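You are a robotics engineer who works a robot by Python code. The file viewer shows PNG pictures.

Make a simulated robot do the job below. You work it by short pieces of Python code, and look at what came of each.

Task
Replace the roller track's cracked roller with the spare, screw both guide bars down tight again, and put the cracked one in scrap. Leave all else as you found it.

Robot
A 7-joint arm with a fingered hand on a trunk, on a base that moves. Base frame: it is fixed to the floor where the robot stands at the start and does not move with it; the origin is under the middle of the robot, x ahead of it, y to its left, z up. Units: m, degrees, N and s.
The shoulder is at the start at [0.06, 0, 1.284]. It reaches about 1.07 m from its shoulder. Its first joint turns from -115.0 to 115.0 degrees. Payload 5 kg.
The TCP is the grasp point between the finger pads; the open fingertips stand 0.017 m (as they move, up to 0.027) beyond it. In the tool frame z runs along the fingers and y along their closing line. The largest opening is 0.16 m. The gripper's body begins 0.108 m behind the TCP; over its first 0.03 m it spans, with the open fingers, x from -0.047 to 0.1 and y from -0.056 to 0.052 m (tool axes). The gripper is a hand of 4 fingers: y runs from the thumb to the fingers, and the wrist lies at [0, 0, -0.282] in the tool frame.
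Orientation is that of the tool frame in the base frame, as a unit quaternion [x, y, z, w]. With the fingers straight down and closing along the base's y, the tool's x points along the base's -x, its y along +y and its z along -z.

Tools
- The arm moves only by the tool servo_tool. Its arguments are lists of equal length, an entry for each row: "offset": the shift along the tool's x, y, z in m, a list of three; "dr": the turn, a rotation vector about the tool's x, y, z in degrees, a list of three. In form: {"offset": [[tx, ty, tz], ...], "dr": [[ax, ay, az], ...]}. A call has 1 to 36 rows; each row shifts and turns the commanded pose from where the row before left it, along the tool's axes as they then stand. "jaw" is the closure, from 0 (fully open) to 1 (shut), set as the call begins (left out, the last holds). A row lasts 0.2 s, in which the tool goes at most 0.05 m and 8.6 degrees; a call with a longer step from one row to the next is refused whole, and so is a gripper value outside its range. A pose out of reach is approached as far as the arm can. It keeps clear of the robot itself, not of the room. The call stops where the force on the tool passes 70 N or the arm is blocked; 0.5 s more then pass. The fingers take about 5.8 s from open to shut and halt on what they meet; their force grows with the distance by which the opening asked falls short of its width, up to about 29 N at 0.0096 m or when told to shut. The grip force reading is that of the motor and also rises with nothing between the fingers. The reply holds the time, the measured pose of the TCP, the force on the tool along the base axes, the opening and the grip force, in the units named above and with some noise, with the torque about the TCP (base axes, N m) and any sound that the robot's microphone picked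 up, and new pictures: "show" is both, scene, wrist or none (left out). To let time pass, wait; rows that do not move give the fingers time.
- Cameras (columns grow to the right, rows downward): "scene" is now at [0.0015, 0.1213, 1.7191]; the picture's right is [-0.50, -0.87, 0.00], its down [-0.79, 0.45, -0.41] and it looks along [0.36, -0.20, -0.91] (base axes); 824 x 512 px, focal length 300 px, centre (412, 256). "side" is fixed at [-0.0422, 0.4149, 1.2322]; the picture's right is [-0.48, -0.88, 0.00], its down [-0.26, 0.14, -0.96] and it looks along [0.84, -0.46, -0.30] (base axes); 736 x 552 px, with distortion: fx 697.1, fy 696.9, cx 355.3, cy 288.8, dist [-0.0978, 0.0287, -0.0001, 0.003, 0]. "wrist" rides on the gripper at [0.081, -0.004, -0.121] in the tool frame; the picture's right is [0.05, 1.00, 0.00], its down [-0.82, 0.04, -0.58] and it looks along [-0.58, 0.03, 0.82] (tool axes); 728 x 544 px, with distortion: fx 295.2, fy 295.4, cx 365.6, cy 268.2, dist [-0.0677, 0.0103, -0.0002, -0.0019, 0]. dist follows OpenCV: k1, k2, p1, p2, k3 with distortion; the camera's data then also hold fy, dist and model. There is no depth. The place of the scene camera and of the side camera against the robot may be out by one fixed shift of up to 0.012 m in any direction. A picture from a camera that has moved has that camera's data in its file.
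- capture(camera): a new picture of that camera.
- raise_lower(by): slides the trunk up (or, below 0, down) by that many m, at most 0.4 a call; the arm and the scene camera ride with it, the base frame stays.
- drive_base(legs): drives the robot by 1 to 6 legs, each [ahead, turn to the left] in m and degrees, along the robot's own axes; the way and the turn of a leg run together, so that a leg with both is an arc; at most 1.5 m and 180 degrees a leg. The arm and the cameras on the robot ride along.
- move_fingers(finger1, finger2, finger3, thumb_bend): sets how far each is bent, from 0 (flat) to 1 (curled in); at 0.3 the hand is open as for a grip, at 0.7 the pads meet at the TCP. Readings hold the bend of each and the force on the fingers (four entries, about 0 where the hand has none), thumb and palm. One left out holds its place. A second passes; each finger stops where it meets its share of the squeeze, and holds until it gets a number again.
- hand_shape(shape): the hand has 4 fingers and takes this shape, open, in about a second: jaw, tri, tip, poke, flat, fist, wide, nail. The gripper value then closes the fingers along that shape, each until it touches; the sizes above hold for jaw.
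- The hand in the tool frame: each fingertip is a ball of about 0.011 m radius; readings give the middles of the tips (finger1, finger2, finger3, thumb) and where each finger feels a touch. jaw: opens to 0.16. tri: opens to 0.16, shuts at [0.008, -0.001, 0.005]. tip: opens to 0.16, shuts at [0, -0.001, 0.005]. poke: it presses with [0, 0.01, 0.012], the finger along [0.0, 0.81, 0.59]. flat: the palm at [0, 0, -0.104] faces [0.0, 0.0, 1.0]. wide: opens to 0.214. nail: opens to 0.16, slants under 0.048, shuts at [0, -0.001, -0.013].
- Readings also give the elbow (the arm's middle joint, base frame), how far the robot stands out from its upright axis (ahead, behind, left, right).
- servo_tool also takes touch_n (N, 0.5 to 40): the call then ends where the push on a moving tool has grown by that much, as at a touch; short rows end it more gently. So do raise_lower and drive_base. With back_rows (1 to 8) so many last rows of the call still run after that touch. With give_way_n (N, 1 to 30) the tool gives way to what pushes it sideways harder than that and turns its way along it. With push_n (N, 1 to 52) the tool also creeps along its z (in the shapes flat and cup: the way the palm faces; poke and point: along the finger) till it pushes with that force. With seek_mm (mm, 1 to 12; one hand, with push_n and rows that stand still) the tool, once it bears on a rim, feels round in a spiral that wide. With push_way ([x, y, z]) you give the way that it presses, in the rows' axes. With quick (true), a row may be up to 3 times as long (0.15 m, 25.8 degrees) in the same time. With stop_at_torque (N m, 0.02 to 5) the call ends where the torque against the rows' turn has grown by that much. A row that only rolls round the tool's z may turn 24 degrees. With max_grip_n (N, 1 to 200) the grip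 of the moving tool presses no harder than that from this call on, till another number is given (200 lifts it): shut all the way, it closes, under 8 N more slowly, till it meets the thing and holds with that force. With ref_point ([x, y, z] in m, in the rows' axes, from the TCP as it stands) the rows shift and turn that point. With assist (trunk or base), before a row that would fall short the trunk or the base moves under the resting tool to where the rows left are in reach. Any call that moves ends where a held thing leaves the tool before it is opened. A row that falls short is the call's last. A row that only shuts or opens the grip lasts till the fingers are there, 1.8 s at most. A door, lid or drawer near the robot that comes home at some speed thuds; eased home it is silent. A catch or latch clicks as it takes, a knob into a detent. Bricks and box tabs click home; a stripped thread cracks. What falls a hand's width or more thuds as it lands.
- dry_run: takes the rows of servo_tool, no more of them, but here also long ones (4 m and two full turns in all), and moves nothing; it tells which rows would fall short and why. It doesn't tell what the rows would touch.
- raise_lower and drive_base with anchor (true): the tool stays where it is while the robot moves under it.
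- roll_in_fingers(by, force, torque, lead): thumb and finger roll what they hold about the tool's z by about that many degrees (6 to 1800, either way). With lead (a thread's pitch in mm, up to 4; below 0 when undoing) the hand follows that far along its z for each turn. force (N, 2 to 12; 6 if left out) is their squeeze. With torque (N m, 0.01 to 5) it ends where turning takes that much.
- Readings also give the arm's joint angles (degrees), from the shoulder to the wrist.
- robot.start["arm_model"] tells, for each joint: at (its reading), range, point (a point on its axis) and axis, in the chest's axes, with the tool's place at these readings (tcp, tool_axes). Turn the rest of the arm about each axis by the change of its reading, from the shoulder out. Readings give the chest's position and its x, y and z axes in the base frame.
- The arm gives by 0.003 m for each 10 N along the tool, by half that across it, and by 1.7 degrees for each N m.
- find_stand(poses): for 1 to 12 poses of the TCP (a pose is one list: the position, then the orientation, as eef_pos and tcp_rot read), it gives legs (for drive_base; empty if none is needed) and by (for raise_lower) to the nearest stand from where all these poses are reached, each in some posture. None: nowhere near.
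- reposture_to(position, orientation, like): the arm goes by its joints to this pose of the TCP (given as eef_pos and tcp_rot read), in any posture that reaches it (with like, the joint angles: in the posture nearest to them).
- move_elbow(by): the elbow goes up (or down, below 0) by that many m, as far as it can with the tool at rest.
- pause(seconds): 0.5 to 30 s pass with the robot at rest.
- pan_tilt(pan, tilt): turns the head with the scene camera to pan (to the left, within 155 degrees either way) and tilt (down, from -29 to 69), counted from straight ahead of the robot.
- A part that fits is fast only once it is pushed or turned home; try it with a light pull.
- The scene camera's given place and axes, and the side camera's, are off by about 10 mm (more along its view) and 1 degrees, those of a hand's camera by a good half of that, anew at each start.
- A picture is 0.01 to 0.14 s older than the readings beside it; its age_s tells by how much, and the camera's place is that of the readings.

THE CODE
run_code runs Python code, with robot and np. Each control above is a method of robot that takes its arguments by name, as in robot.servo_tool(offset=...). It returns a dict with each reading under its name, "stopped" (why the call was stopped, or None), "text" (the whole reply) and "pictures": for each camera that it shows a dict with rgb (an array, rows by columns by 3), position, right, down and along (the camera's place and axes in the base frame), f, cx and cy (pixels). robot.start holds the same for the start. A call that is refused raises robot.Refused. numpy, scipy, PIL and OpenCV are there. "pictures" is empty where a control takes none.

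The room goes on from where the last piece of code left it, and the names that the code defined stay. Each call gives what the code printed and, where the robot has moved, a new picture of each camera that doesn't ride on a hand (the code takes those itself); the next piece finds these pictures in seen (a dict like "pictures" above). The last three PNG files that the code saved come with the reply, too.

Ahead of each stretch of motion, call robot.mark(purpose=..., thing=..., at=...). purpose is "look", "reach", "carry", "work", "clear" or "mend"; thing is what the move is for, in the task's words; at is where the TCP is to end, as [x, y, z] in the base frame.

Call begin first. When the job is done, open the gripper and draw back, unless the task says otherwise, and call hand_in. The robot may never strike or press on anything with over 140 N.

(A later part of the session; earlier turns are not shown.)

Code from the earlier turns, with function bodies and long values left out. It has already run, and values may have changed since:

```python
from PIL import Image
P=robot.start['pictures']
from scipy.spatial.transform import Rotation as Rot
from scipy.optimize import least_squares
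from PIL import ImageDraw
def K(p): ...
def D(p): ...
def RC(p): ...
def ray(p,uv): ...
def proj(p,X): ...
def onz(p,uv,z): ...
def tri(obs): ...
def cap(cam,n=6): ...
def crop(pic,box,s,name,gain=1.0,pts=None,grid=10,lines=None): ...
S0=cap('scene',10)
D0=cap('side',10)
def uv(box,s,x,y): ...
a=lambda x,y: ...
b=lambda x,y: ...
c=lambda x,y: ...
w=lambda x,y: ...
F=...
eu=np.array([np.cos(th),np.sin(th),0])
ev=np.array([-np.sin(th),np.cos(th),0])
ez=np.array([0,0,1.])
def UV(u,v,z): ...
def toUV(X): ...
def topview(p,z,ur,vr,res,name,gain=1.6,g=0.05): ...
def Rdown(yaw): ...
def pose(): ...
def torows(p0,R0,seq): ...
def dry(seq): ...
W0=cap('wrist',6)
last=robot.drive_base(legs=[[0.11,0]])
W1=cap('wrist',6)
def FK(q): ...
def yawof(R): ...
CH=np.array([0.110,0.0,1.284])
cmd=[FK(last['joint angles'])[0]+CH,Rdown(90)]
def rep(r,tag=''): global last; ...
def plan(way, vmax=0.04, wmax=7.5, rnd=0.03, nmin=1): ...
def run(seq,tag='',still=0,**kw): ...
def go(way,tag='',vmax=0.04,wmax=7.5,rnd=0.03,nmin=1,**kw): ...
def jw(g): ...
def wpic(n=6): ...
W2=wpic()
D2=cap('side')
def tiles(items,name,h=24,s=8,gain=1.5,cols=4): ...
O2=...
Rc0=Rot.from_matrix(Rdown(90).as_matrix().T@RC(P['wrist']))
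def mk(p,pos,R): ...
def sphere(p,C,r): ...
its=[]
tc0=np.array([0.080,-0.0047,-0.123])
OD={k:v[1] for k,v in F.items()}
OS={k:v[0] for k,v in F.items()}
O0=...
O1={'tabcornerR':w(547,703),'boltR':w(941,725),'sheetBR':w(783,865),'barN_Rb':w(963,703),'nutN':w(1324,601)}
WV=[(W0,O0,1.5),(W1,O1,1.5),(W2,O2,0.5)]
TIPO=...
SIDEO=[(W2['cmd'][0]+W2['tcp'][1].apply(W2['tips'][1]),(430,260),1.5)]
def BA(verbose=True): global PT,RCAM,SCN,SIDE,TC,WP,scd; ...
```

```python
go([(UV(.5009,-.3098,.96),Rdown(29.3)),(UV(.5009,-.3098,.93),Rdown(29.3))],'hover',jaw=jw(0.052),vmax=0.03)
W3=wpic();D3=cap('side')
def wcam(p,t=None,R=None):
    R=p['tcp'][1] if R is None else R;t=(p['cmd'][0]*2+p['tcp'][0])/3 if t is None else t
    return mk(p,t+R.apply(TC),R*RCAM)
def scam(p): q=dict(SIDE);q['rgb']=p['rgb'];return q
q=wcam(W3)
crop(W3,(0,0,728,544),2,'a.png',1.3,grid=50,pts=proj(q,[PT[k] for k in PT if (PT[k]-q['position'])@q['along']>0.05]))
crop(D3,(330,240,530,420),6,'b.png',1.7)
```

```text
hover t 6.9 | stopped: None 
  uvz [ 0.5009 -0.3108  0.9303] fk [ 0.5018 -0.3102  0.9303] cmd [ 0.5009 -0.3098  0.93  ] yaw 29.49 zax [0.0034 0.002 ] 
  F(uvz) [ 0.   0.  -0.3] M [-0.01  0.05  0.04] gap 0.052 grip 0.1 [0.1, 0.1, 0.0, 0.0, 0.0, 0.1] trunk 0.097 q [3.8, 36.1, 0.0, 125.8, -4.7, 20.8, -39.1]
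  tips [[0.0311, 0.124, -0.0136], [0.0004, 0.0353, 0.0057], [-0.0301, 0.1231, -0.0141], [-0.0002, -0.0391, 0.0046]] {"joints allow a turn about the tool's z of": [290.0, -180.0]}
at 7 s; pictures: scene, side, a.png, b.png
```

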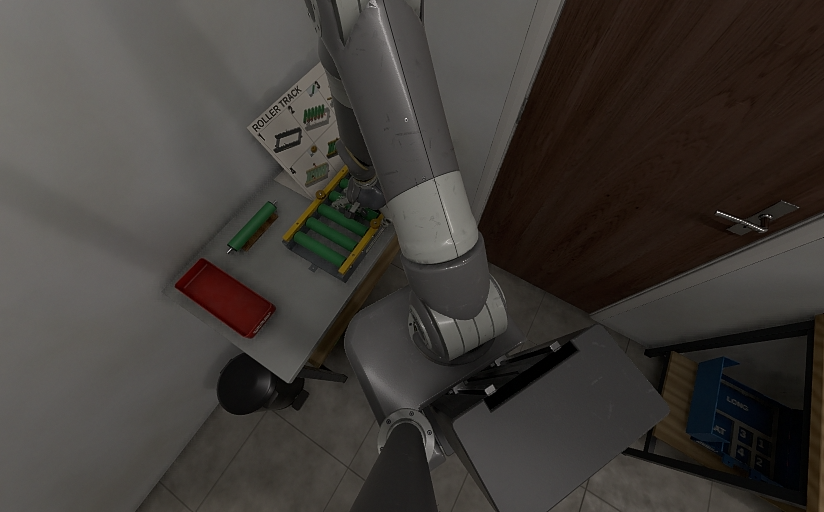

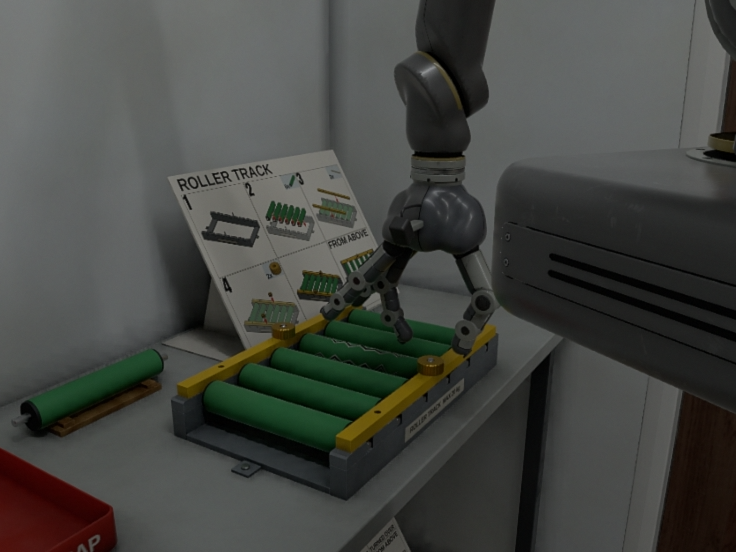

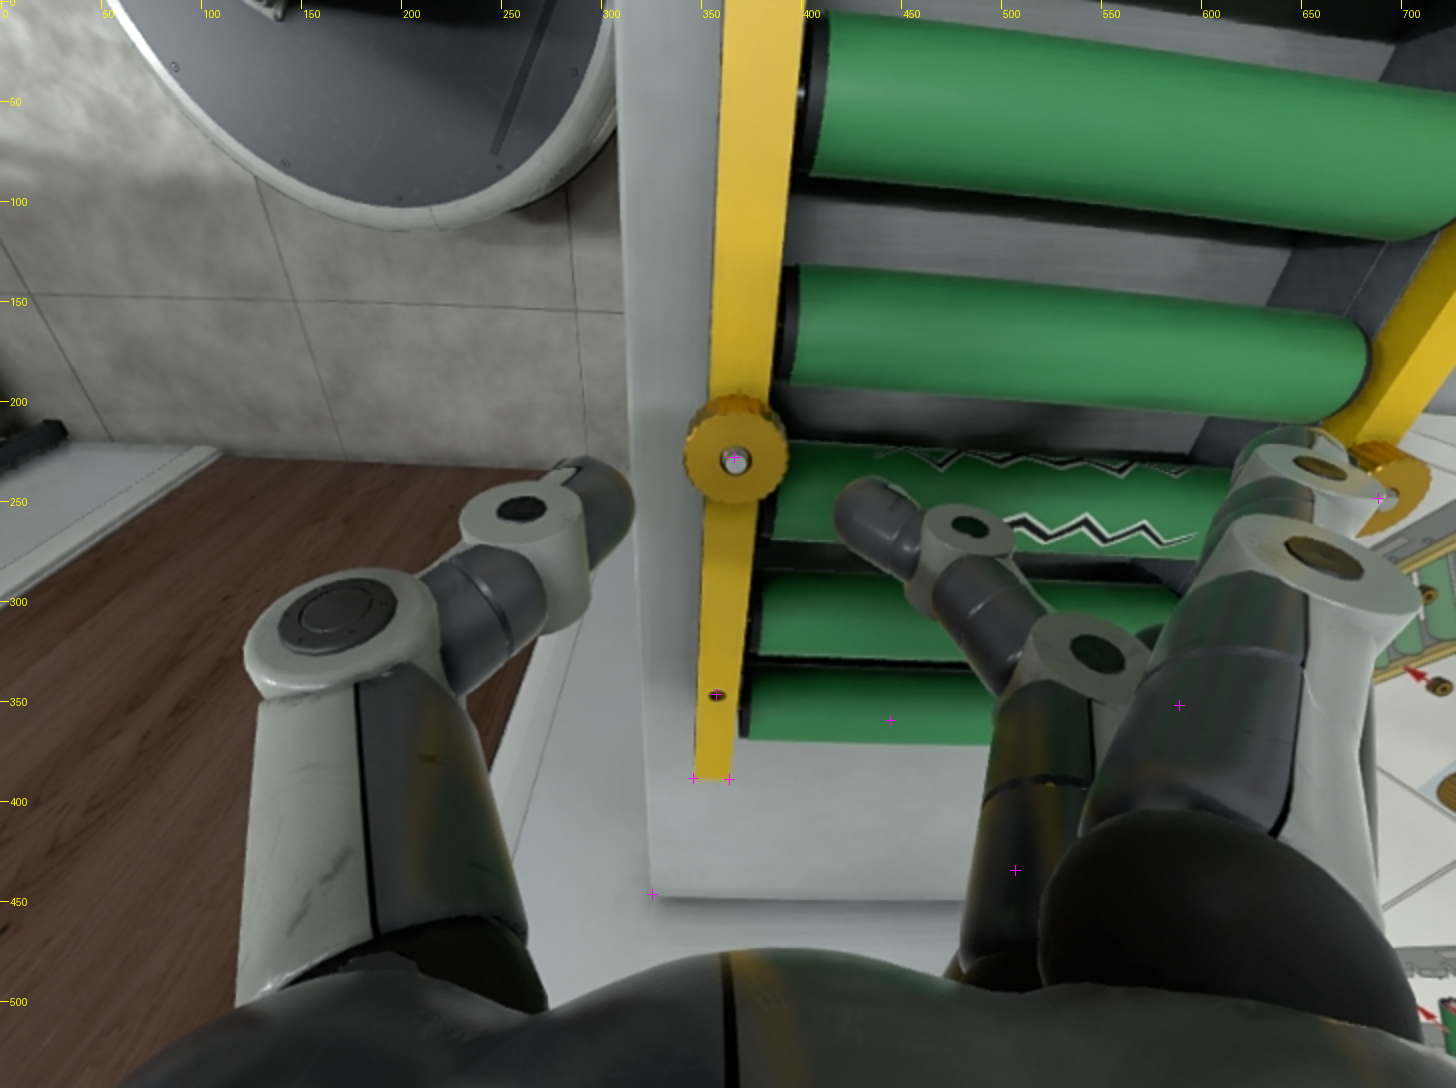

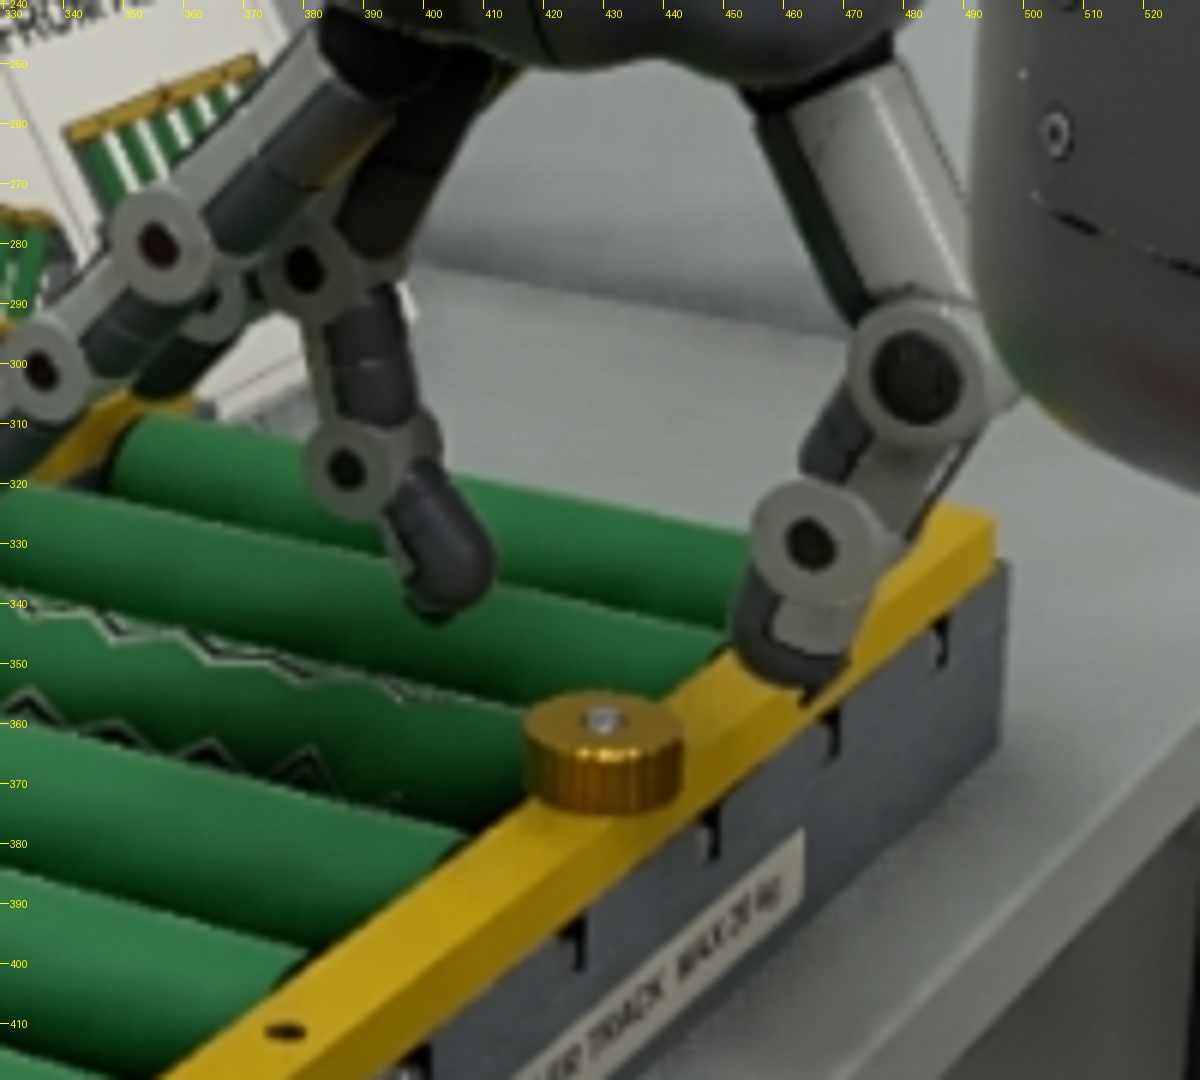

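```python
O3={'nutN':w(735.5,460),'hNR':w(717,695.5),'barN_Rf':w(695,779),'barN_Rb':w(730,780),'tabcornerR':w(651,896)}
WV.append((W3,O3,0.5))
SIDEO.append((W3['cmd'][0]+W3['tcp'][1].apply([0,0.0362,0.006]),(402.7,332.7),1.5))
BA()
def circ(C,r,n=48,a1=None,a2=None):
    t=np.linspace(0,2*np.pi,n);a1=eu if a1 is None else a1;a2=ev if a2 is None else a2
    return C+r*(np.outer(np.cos(t),a1)+np.outer(np.sin(t),a2))
q=WP[-1]
print('nut dia',np.linalg.norm(onz(q,w(683,458),PT['nutN'][2])-onz(q,w(789,461),PT['nutN'][2])),'bore',np.linalg.norm(onz(q,w(720,460),PT['nutN'][2])-onz(q,w(751,460),PT['nutN'][2])))
print('bar w',toUV(onz(q,w(712,330),PT['hNR'][2])),toUV(onz(q,w(777,333),PT['hNR'][2])))
def greenmask(p):
    a=p['rgb'];return (a[...,1]>a[...,0]*1.35+2)&(a[...,1]>a[...,2]*1.2+2)
def col_edges(p,u,v0,v1):
    m=greenmask(p)[v0:v1,u].astype(int);return [v0+i+.5 for i in np.nonzero(np.diff(m))[0]]
for u in [405,450,550]:print(u,col_edges(W3,u,0,400))
for u in [300,330,360]:print('s',u,col_edges(D0,u,305,470))
for u in [480,520,560]:print('2',u,col_edges(W2,u,0,330))
q3=scam(D3)
tiles([(q,O3['nutN'],'n',[proj(q,circ(PT['nutN'],.016)),proj(q,circ(PT['nutN']-.014*ez,.016))]),(q,O3['hNR'],'h'),(q3,(430,355),'s',[proj(q3,circ(PT['nutN'],.016)),proj(q3,circ(PT['nutN']-.014*ez,.016)),sphere(q3,SIDEO[-1][0],.011),sphere(q3,W3['cmd'][0]+W3['tcp'][1].apply([0,-0.039,0.004]),.013)])],'a.png',h=42,s=6)
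```

```text
{} rms 0.16
{} rms 0.21
{} rms 0.36
{'tabcornerR': [1.2, 0.3], 'boltR': [-0.1, 0.8]} rms 0.45
{} rms 0.16
{} rms 0.13
tip [ 0. -1.] tip [1. 0.] tip [ 1.  -0.1] tip [ 0.8 -0.2] tip [ 0.3 -0.4] tip [ 0.4 -1.1] sidetip [ 2.  -1.1]
sidetip [ 0.7 -0.8]
cam [ 0.0831 -0.0049 -0.1239] [0.0007 0.0008 0.0009] [ 0.2574 -0.1169 -0.2388] side [ 0.0025  0.0023 -0.0108] [-0.0123  0.0628  0.015 ] scene [-0.0098 -0.0078  0.0023] [ 0.1245 -0.2302 -0.362 ]
[[ 0.      0.0006  0.0001  0.0003  0.      0.0003]
 [ 0.0001  0.0001  0.0001  0.0003 -0.0005  0.0002]
 [ 0.     -0.0005  0.0002 -0.0008  0.0004 -0.001 ]
 [-0.0002  0.     -0.      0.0003  0.      0.0003]]
barF_Lb [ 0.7291 -0.12    0.8816] [0.0023 0.0017 0.0011]
barF_Lf [ 0.7125 -0.1201  0.8815] [0.0022 0.0016 0.0011]
barN_Lb [ 0.5088 -0.1196  0.8816] [0.0016 0.0013 0.0011]
barN_Lf [ 0.4914 -0.1197  0.8816] [0.0016 0.0013 0.0011]
barN_Rb [ 0.5108 -0.5011  0.8816] [0.001  0.0011 0.0011]
barN_Rf [ 0.4927 -0.5013  0.8815] [0.001  0.0012 0.0011]
bolt [ 0.6107 -0.0982  0.8248] [0.0015 0.0015 0.0013]
boltR [ 0.612  -0.5233  0.8237] [0.0024 0.0014 0.0026]
frame_bot [ 0.4905 -0.1103  0.8196] [0.0027 0.0017 0.0023]
hFL [ 0.7212 -0.1861  0.8815] [0.0016 0.0014 0.0011]
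hFR [ 0.7218 -0.4341  0.8816] [0.0017 0.0013 0.0011]
hNL [ 0.5005 -0.1862  0.8816] [0.0011 0.001  0.0011]
hNR [ 0.501  -0.435   0.8816] [0.0009 0.001  0.0011]
nutF [ 0.721  -0.3098  0.8958] [0.0016 0.0012 0.0012]
nutN [ 0.5009 -0.3103  0.8957] [0.0008 0.0007 0.0011]
sheetBR [ 0.7683 -0.7237  0.8231] [0.0036 0.0023 0.0022]
sheetTL [ 0.9175 -0.3041  1.0835] [0.0045 0.0021 0.0017]
sheetTR [ 0.917  -0.7226  1.0844] [0.006  0.0034 0.0021]
tabcornerR [ 0.4584 -0.7847  0.8207] [0.0021 0.0023 0.0018]
nut dia 0.031932446865080476 bore 0.009333867790182917
bar w [ 0.492  -0.2761  0.8816] [ 0.5108 -0.2758  0.8816]
405 [np.float64(79.5), np.float64(86.5), np.float64(131.5), np.float64(192.5), np.float64(218.5), np.float64(269.5), np.float64(270.5), np.float64(272.5), np.float64(283.5), np.float64(330.5), np.float64(333.5), np.float64(370.5)]
450 [np.float64(8.5), np.float64(93.5), np.float64(135.5), np.float64(195.5), np.float64(221.5), np.float64(223.5), np.float64(224.5), np.float64(243.5), np.float64(290.5), np.float64(330.5), np.float64(334.5), np.float64(371.5)]
550 [np.float64(20.5), np.float64(103.5), np.float64(144.5), np.float64(203.5), np.float64(227.5), np.float64(230.5), np.float64(231.5), np.float64(232.5), np.float64(234.5), np.float64(262.5), np.float64(272.5), np.float64(276.5), np.float64(291.5), np.float64(309.5), np.float64(319.5), np.float64(334.5)]
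s 300 [np.float64(339.5), np.float64(444.5)]
s 330 [np.float64(321.5), np.float64(450.5)]
s 360 [np.float64(309.5), np.float64(344.5), np.float64(346.5), np.float64(364.5), np.float64(365.5), np.float64(415.5)]
2 480 [np.float64(126.5), np.float64(170.5), np.float64(202.5), np.float64(221.5), np.float64(229.5), np.float64(239.5), np.float64(286.5), np.float64(305.5), np.float64(322.5)]
2 520 [np.float64(75.5), np.float64(104.5), np.float64(116.5), np.float64(118.5), np.float64(143.5), np.float64(203.5), np.float64(232.5), np.float64(254.5), np.float64(264.5), np.float64(267.5)]
2 560 [np.float64(63.5), np.float64(145.5), np.float64(181.5), np.float64(237.5)]
at 7 s; pictures: a.png
```

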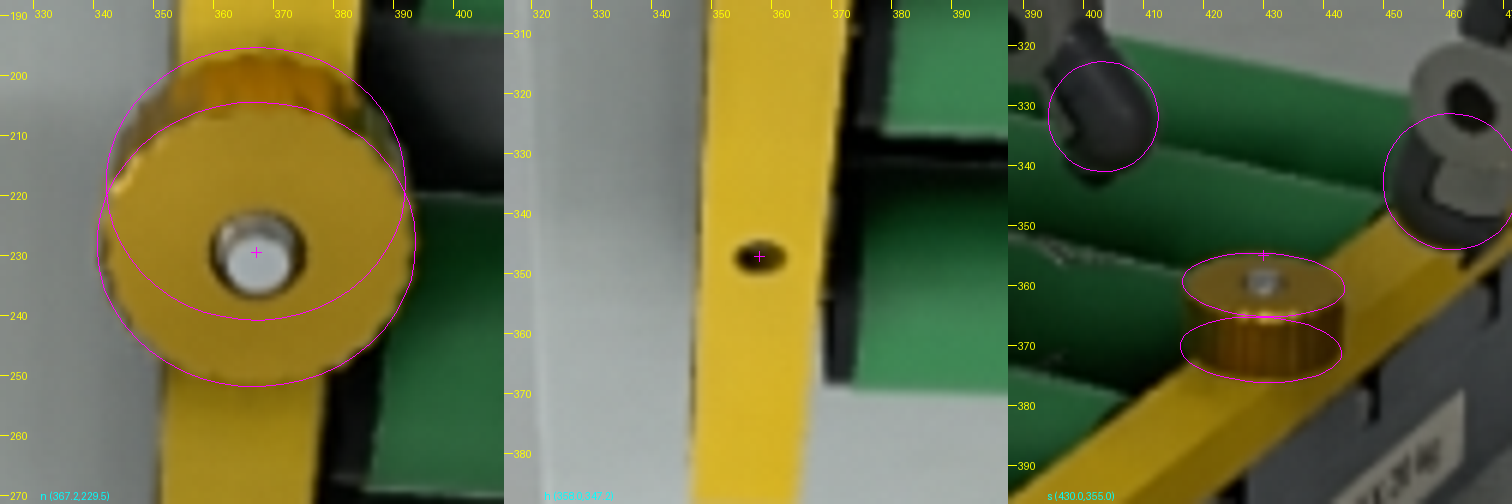

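```python
sil=[(WP[3],2,[(450,9),(450,93),(550,21),(550,103)]),(WP[3],3,[(405,132),(405,192),(450,136),(450,195),(550,145),(550,203)]),(WP[3],4,[(405,219),(405,270),(450,222),(550,276)]),(WP[3],6,[(405,370),(450,371)]),
(WP[2],3,[(480,170),(520,144),(520,203),(560,182),(560,237)]),(WP[2],2,[(520,104),(560,64),(560,145)]),(SIDE,6,[(360,309.5)])]
def rs(x):
    out=[]
    for p,i,l in sil:
        for u_ in l:
            o,d=ray(p,u_);C=UV(.61,x[0]-(i-3.5)*x[1],x[2]);ax=eu+x[4]*ev;n=np.cross(d,ax);n/=np.linalg.norm(n);out.append(abs((C-o)@n)-x[3])
    return np.array(out)*1000
s=least_squares(rs,[-.31,.062,.858,.02,0]);print(s.x,s.fun.round(1))
print('rail top',[toUV(tri([(SIDE,c(185,979)),(mk(S0,PT['barN_Lf']+ez,Rot.from_rotvec([np.pi,0,0])),(412,256))])[0])])
NUT={'N':UV(.501,-.3103,.8816),'F':UV(.7213,-.3098,.8816)}
go([(NUT['N']+ez*.0135,Rdown(29.3))],'down',vmax=0.02,jaw=jw(0.042))
W4=wpic()
run([tuple(cmd)],'pinch',still=4,jaw=1.0,max_grip_n=8)
W5=wpic();D5=cap('side')
tiles([(W4,(367,255),'before'),(W5,(367,255),'pinch')],'a.png',h=90,s=4,gain=1.3)
crop(D5,(370,310,500,410),8,'b.png',1.7)
```

```text
[-0.3114  0.0627  0.8557  0.0195  0.0025] [ 0.1  0.2  0.3 -0.1 -0.6 -0.7 -0.8 -0.7 -0.6 -0.3  0.4  0.2  0.2 -0.8  0.1 -0.1  0.6  0.2  0.3  0.3  0.1  0.2  0.5  0.5  0.7]
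rail top [array([ 0.4914, -0.1196,  0.8684])]
down t 8.2 | stopped: None 
  uvz [ 0.5016 -0.3107  0.8952] fk [ 0.5009 -0.3106  0.8943] cmd [ 0.501  -0.3103  0.8951] yaw 29.59 zax [0.0017 0.001 ] 
  F(uvz) [ 0.8 -0.2  0. ] M [ 0.03 -0.01 -0.04] gap 0.0406 grip 0.0 [0.0, 0.0, 0.0, 0.0, 0.0, 0.1] trunk 0.097 q [4.0, 41.5, 0.1, 124.4, -3.7, 16.4, -37.9]
  tips [[0.0307, 0.1209, -0.011], [-0.0001, 0.0313, 0.007], [-0.0299, 0.1209, -0.0116], [0.0001, -0.0344, 0.0036]] {"joints allow a turn about the tool's z of": [290.0, -190.0]}
pinch t 10.1 | stopped: None 
  uvz [ 0.5018 -0.3108  0.895 ] fk [ 0.5014 -0.3106  0.8943] cmd [ 0.501  -0.3103  0.8951] yaw 29.59 zax [0.0034 0.002 ] 
  F(uvz) [ 0.1 -0.2  0.1] M [-0.02 -0.02  0.  ] gap 0.0273 grip 8.2 [0.0, 7.5, 0.0, 0.0, 6.8, 0.0] trunk 0.097 q [4.1, 41.5, 0.2, 124.4, -3.7, 16.3, -37.9]
  tips [[0.0304, 0.1026, 0.0028], [-0.0001, 0.0223, 0.0052], [-0.03, 0.1021, 0.0024], [0.0002, -0.0274, 0.0034]] {'mean force': [0.27, 0.01, 0.07], 'touch': [None, [0.0007, 0.0152, 0.0061], None, [0.0013, -0.0172, 0.0038]], "joints allow a turn about the tool's z of": [290.0, -190.0]}
at 10 s; pictures: scene, side, a.png, b.png
```

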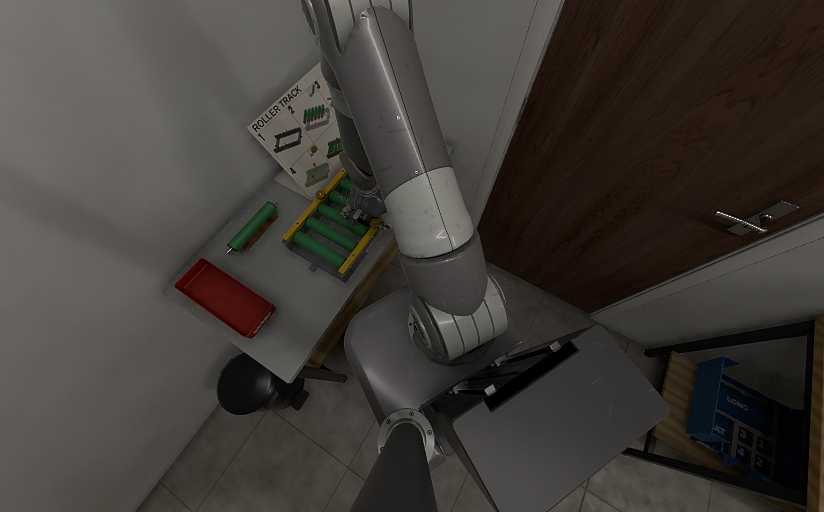

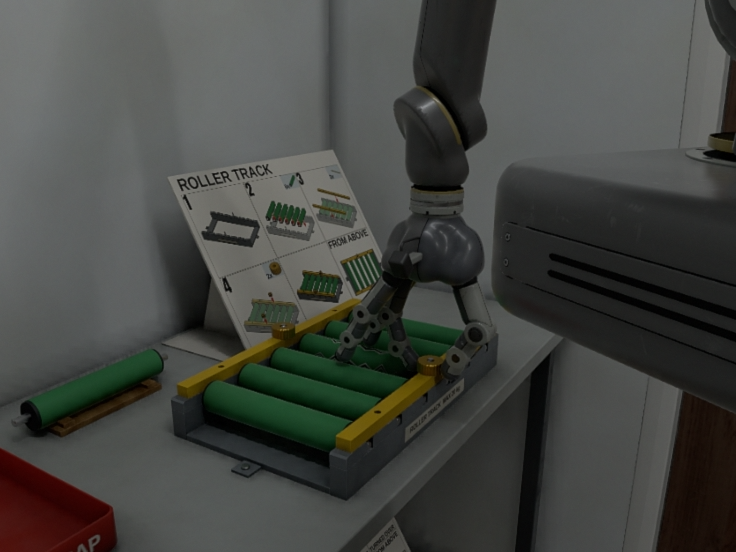

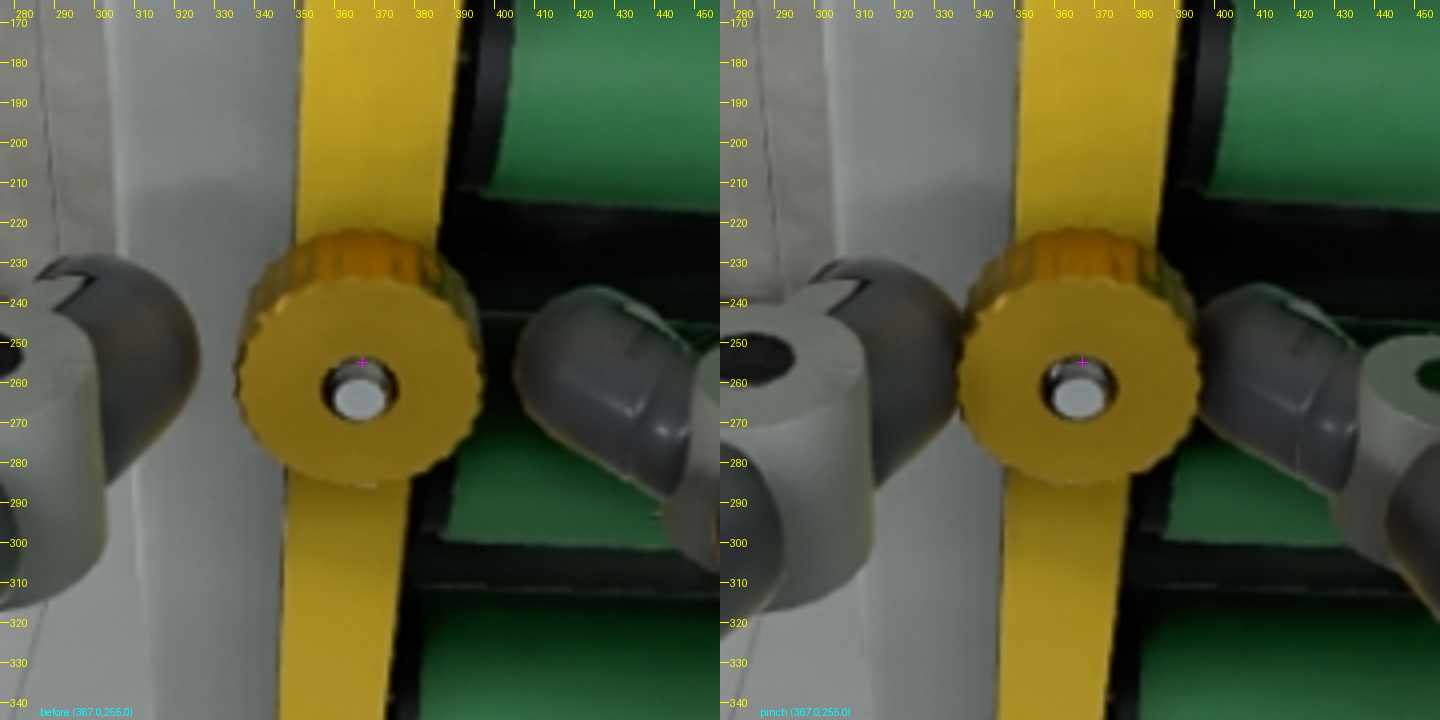

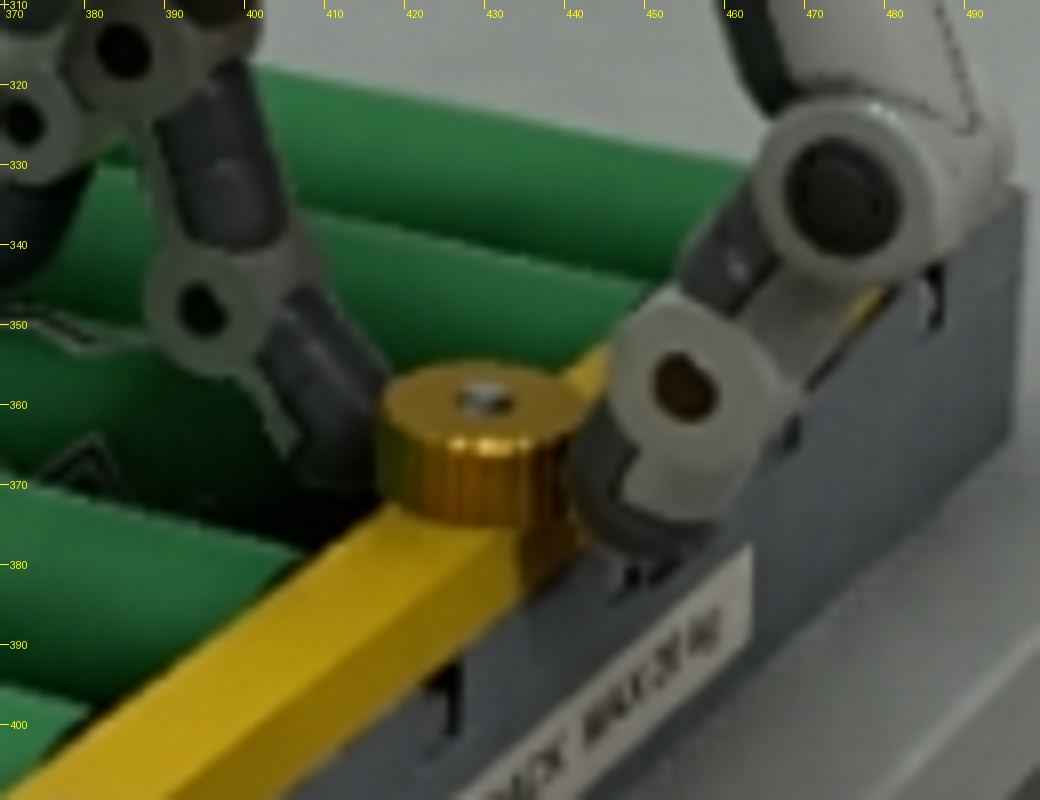

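```python
L3=lambda X:[float(x) for x in X]
robot.mark(purpose='work',thing='near guide bar nut',at=L3(cmd[0]+ez*.014))
r=rep(robot.roll_in_fingers(by=-360,force=10,lead=-1.25),'undo');print(r['text'])
W6=wpic();D6=cap('side')
tiles([(W5,(367,255),'before'),(W6,(367,255),'after')],'a.png',h=90,s=4,gain=1.3)
tiles([(D5,(430,360),'before'),(D6,(430,360),'after')],'b.png',h=30,s=12,gain=1.7)
```

```text
undo t 102.8 | stopped: it turns too hard, or the strokes slip, at about 5.03 N m 
  uvz [ 0.5011 -0.3094  0.8986] fk [ 0.5009 -0.3107  0.8995] cmd [ 0.501  -0.3103  0.8951] yaw -94.10 zax [-0.0446  0.0036] 
  F(uvz) [-0.2 -0.7 -0.1] M [ 0.02 -0.02  0.  ] gap 0.1591 grip 0.1 [0.1, 0.0, 0.1, 0.1, 0.0, 0.1] trunk 0.097 q [-19.5, 44.8, -24.9, 122.8, 36.9, 27.5, 46.4]
  tips [[0.0299, 0.1242, -0.0153], [0.0006, 0.0911, 0.006], [-0.0308, 0.1234, -0.0139], [0.0002, -0.0937, 0.0044]] {'mean force': [-0.8, -0.14, 1.32], 'fingers rolled': -303.0, 'strokes': 9}
t: 102.8
eef_pos: [0.5883, -0.0266, 0.8986]
tcp_rot: [0.999, -0.036, -0.02, 0.01]
wrist_force: [0.2, -0.7, -0.1]
mean force: [-0.8, -0.14, 1.32]
moment: [0.03, -0.01, 0.0]
finger_gap: 0.1591
grasp_force: 0.1
shape: tip
bend: [0.01, 0.3, 0.02, 0.3]
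finger forces: [0.1, 0.0, 0.1, 0.1, 0.0, 0.1]
fingertips: [[0.0299, 0.1242, -0.0153], [0.0006, 0.0911, 0.006], [-0.0308, 0.1234, -0.0139], [0.0002, -0.0937, 0.0044]]
joint angles: [-19.5, 44.8, -24.9, 122.8, 36.9, 27.5, 46.4]
elbow: [0.4573, 0.0831, 1.5317]
trunk travel left (down, up): [-0.893, 0.097]
robot x, y, heading: [0.1117, 0.0027, 0.1]
stands out: [0.592, 0.302, 0.345, 0.345]
chest position: [0.11, -0.0002, 1.2837]
chest axes: [[1.0, 0.0001, -0.0003], [-0.0001, 1.0, -0.0002], [0.0003, 0.0002, 1.0]]
head pan, tilt: [-29.8, 65.8]
fingers rolled: -303.0
strokes: 9
stopped: it turns too hard, or the strokes slip, at about 5.03 N m
at 103 s; pictures: scene, side, a.png, b.png
```

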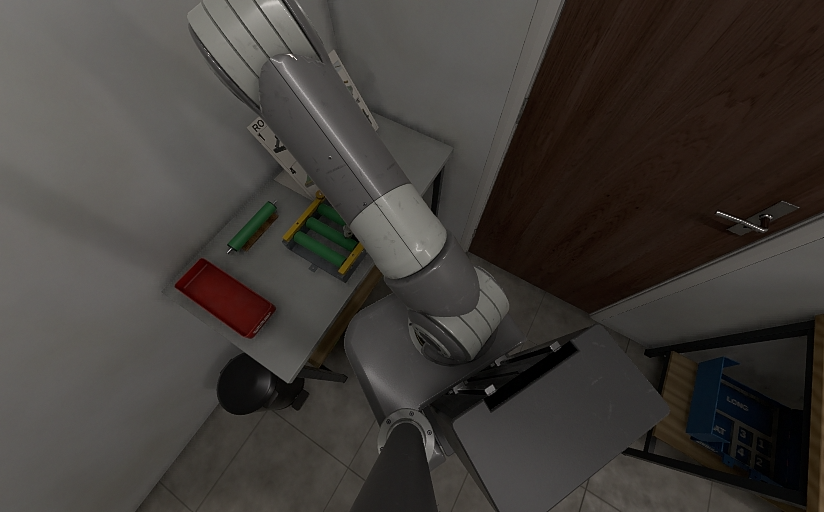

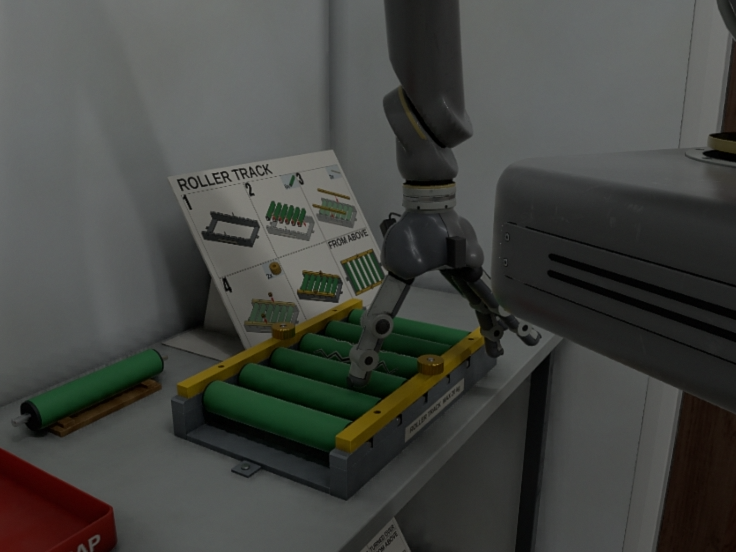

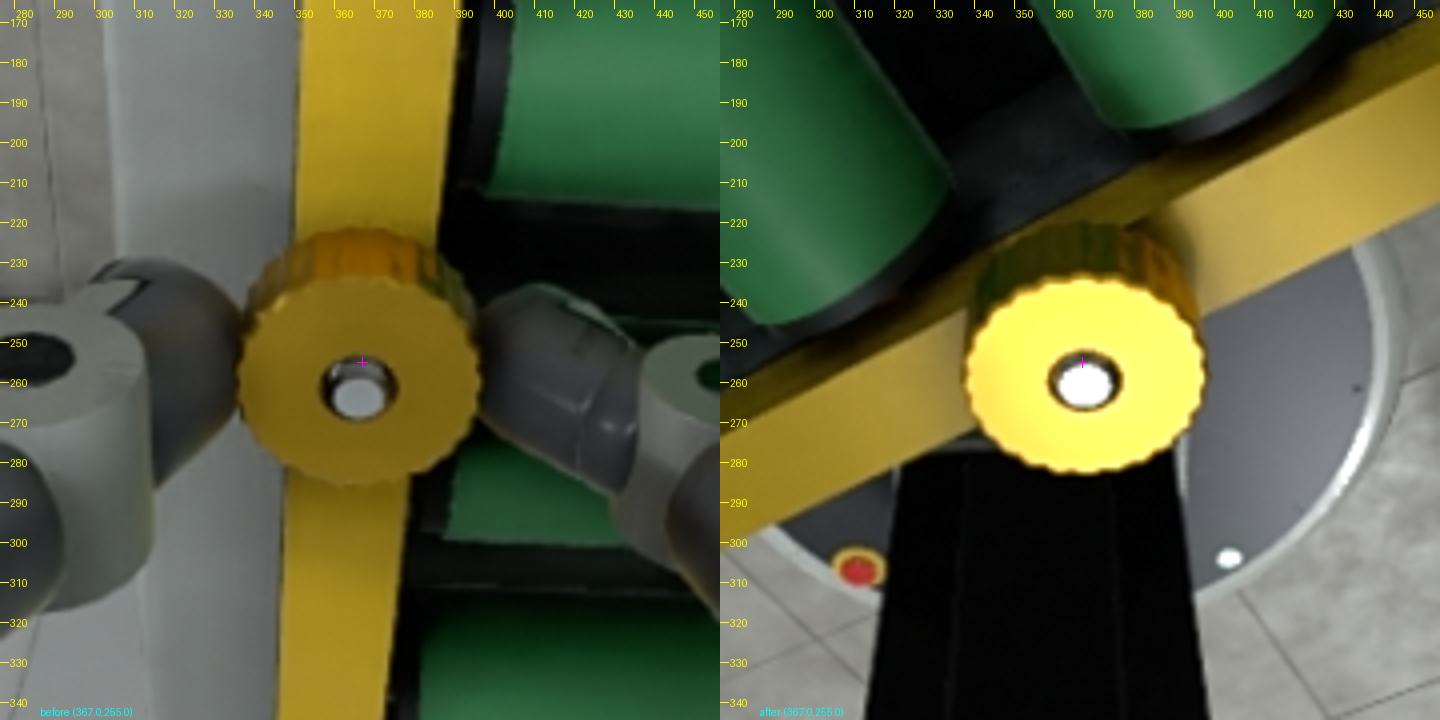

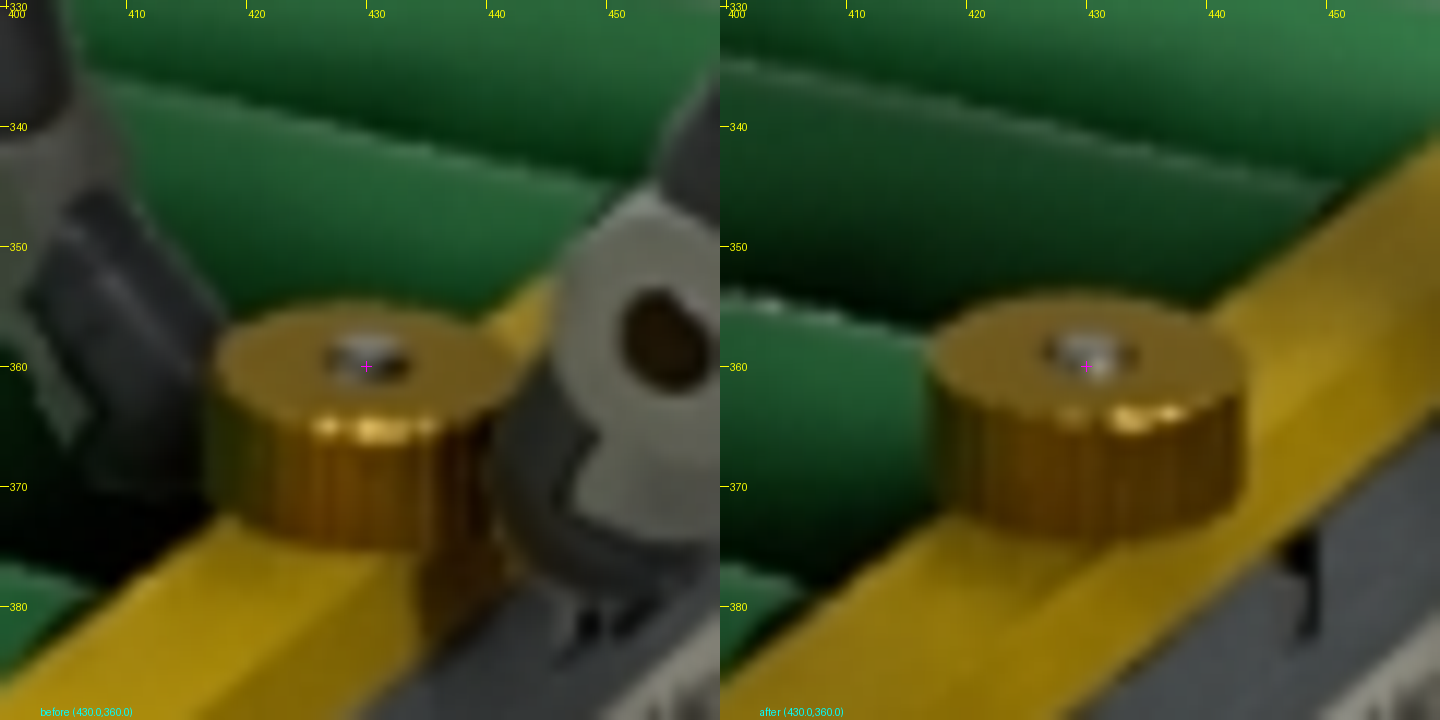

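```python
def sync():
    p,R=pose();f=FK(last['joint angles'])[0]+CH+ez*(0.097-last['trunk travel left (down, up)'][1])
    cmd[0],cmd[1]=(p+f)/2,R
sync()
robot.mark(purpose='mend',thing='near guide bar nut',at=L3(NUT['N']+ez*.0195))
go([(NUT['N']+ez*.032,Rdown(-100))],'level',vmax=0.02)
rep(robot.hand_shape(shape='jaw'),'jaw')
go([(NUT['N']+ez*.032,Rdown(-150.7))],'wind',jaw=jw(0.042),nmin=20)
W7=wpic();D7=cap('side');q=wcam(W7)
crop(W7,(0,0,728,544),2,'a.png',1.3,grid=50,pts=proj(q,[PT[k] for k in PT if (PT[k]-q['position'])@q['along']>0.05]))
crop(D7,(150,280,520,510),4,'b.png',1.7)
```

```text
level t 103.9 | stopped: None 
  uvz [ 0.5003 -0.3103  0.9147] fk [ 0.501  -0.3095  0.9144] cmd [ 0.501  -0.3103  0.9136] yaw -100.44 zax [-0.0028 -0.0005] 
  F(uvz) [-0.2  0.1  0.4] M [ 0.05  0.03 -0.02] gap 0.1591 grip 0.1 [0.1, 0.0, 0.1, 0.1, 0.0, 0.0] trunk 0.097 q [-19.1, 41.8, -25.1, 125.2, 40.3, 26.4, 48.6]
  tips [[0.0299, 0.1242, -0.0153], [0.0006, 0.0911, 0.006], [-0.0308, 0.1234, -0.0139], [0.0002, -0.0937, 0.0044]] {"joints allow a turn about the tool's z of": [160.0, -310.0]}
jaw t 104.8 | stopped: None 
  uvz [ 0.5002 -0.3104  0.9146] fk [ 0.5009 -0.3101  0.914 ] cmd [ 0.501  -0.3103  0.9136] yaw -100.21 zax [-0.0044  0.0006] 
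  F(uvz) [-0.7 -0.7  0.7] M [-0.01 -0.03 -0.01] gap 0.1596 grip 0.2 [0.0, 0.0, 0.0, 0.0, 0.1, 0.0] trunk 0.097 q [-19.0, 41.9, -25.1, 125.1, 40.3, 26.5, 48.6]
  tips [[0.0299, 0.0911, 0.0065], [-0.0006, 0.09, 0.0063], [-0.0298, 0.0924, 0.0058], [0.0002, -0.0937, 0.0044]] 
wind t 109.1 | stopped: None 
  uvz [ 0.5008 -0.3102  0.9143] fk [ 0.5014 -0.3094  0.9139] cmd [ 0.501  -0.3103  0.9136] yaw -150.83 zax [0.0045 0.0003] 
  F(uvz) [-0.1 -0.4 -0.1] M [ 0.01 -0.    0.03] gap 0.0426 grip 0.1 [0.1, 0.0, 0.0, 0.0, 0.1, 0.0] trunk 0.097 q [-29.2, 46.0, -36.5, 125.4, 53.4, 33.8, 85.6]
  tips [[0.0302, 0.0299, 0.006], [0.0001, 0.0307, 0.0061], [-0.0295, 0.0311, 0.0058], [0.0001, -0.0339, 0.0039]] {"joints allow a turn about the tool's z of": [110.0, -360.0]}
at 109 s; pictures: scene, side, a.png, b.png
```

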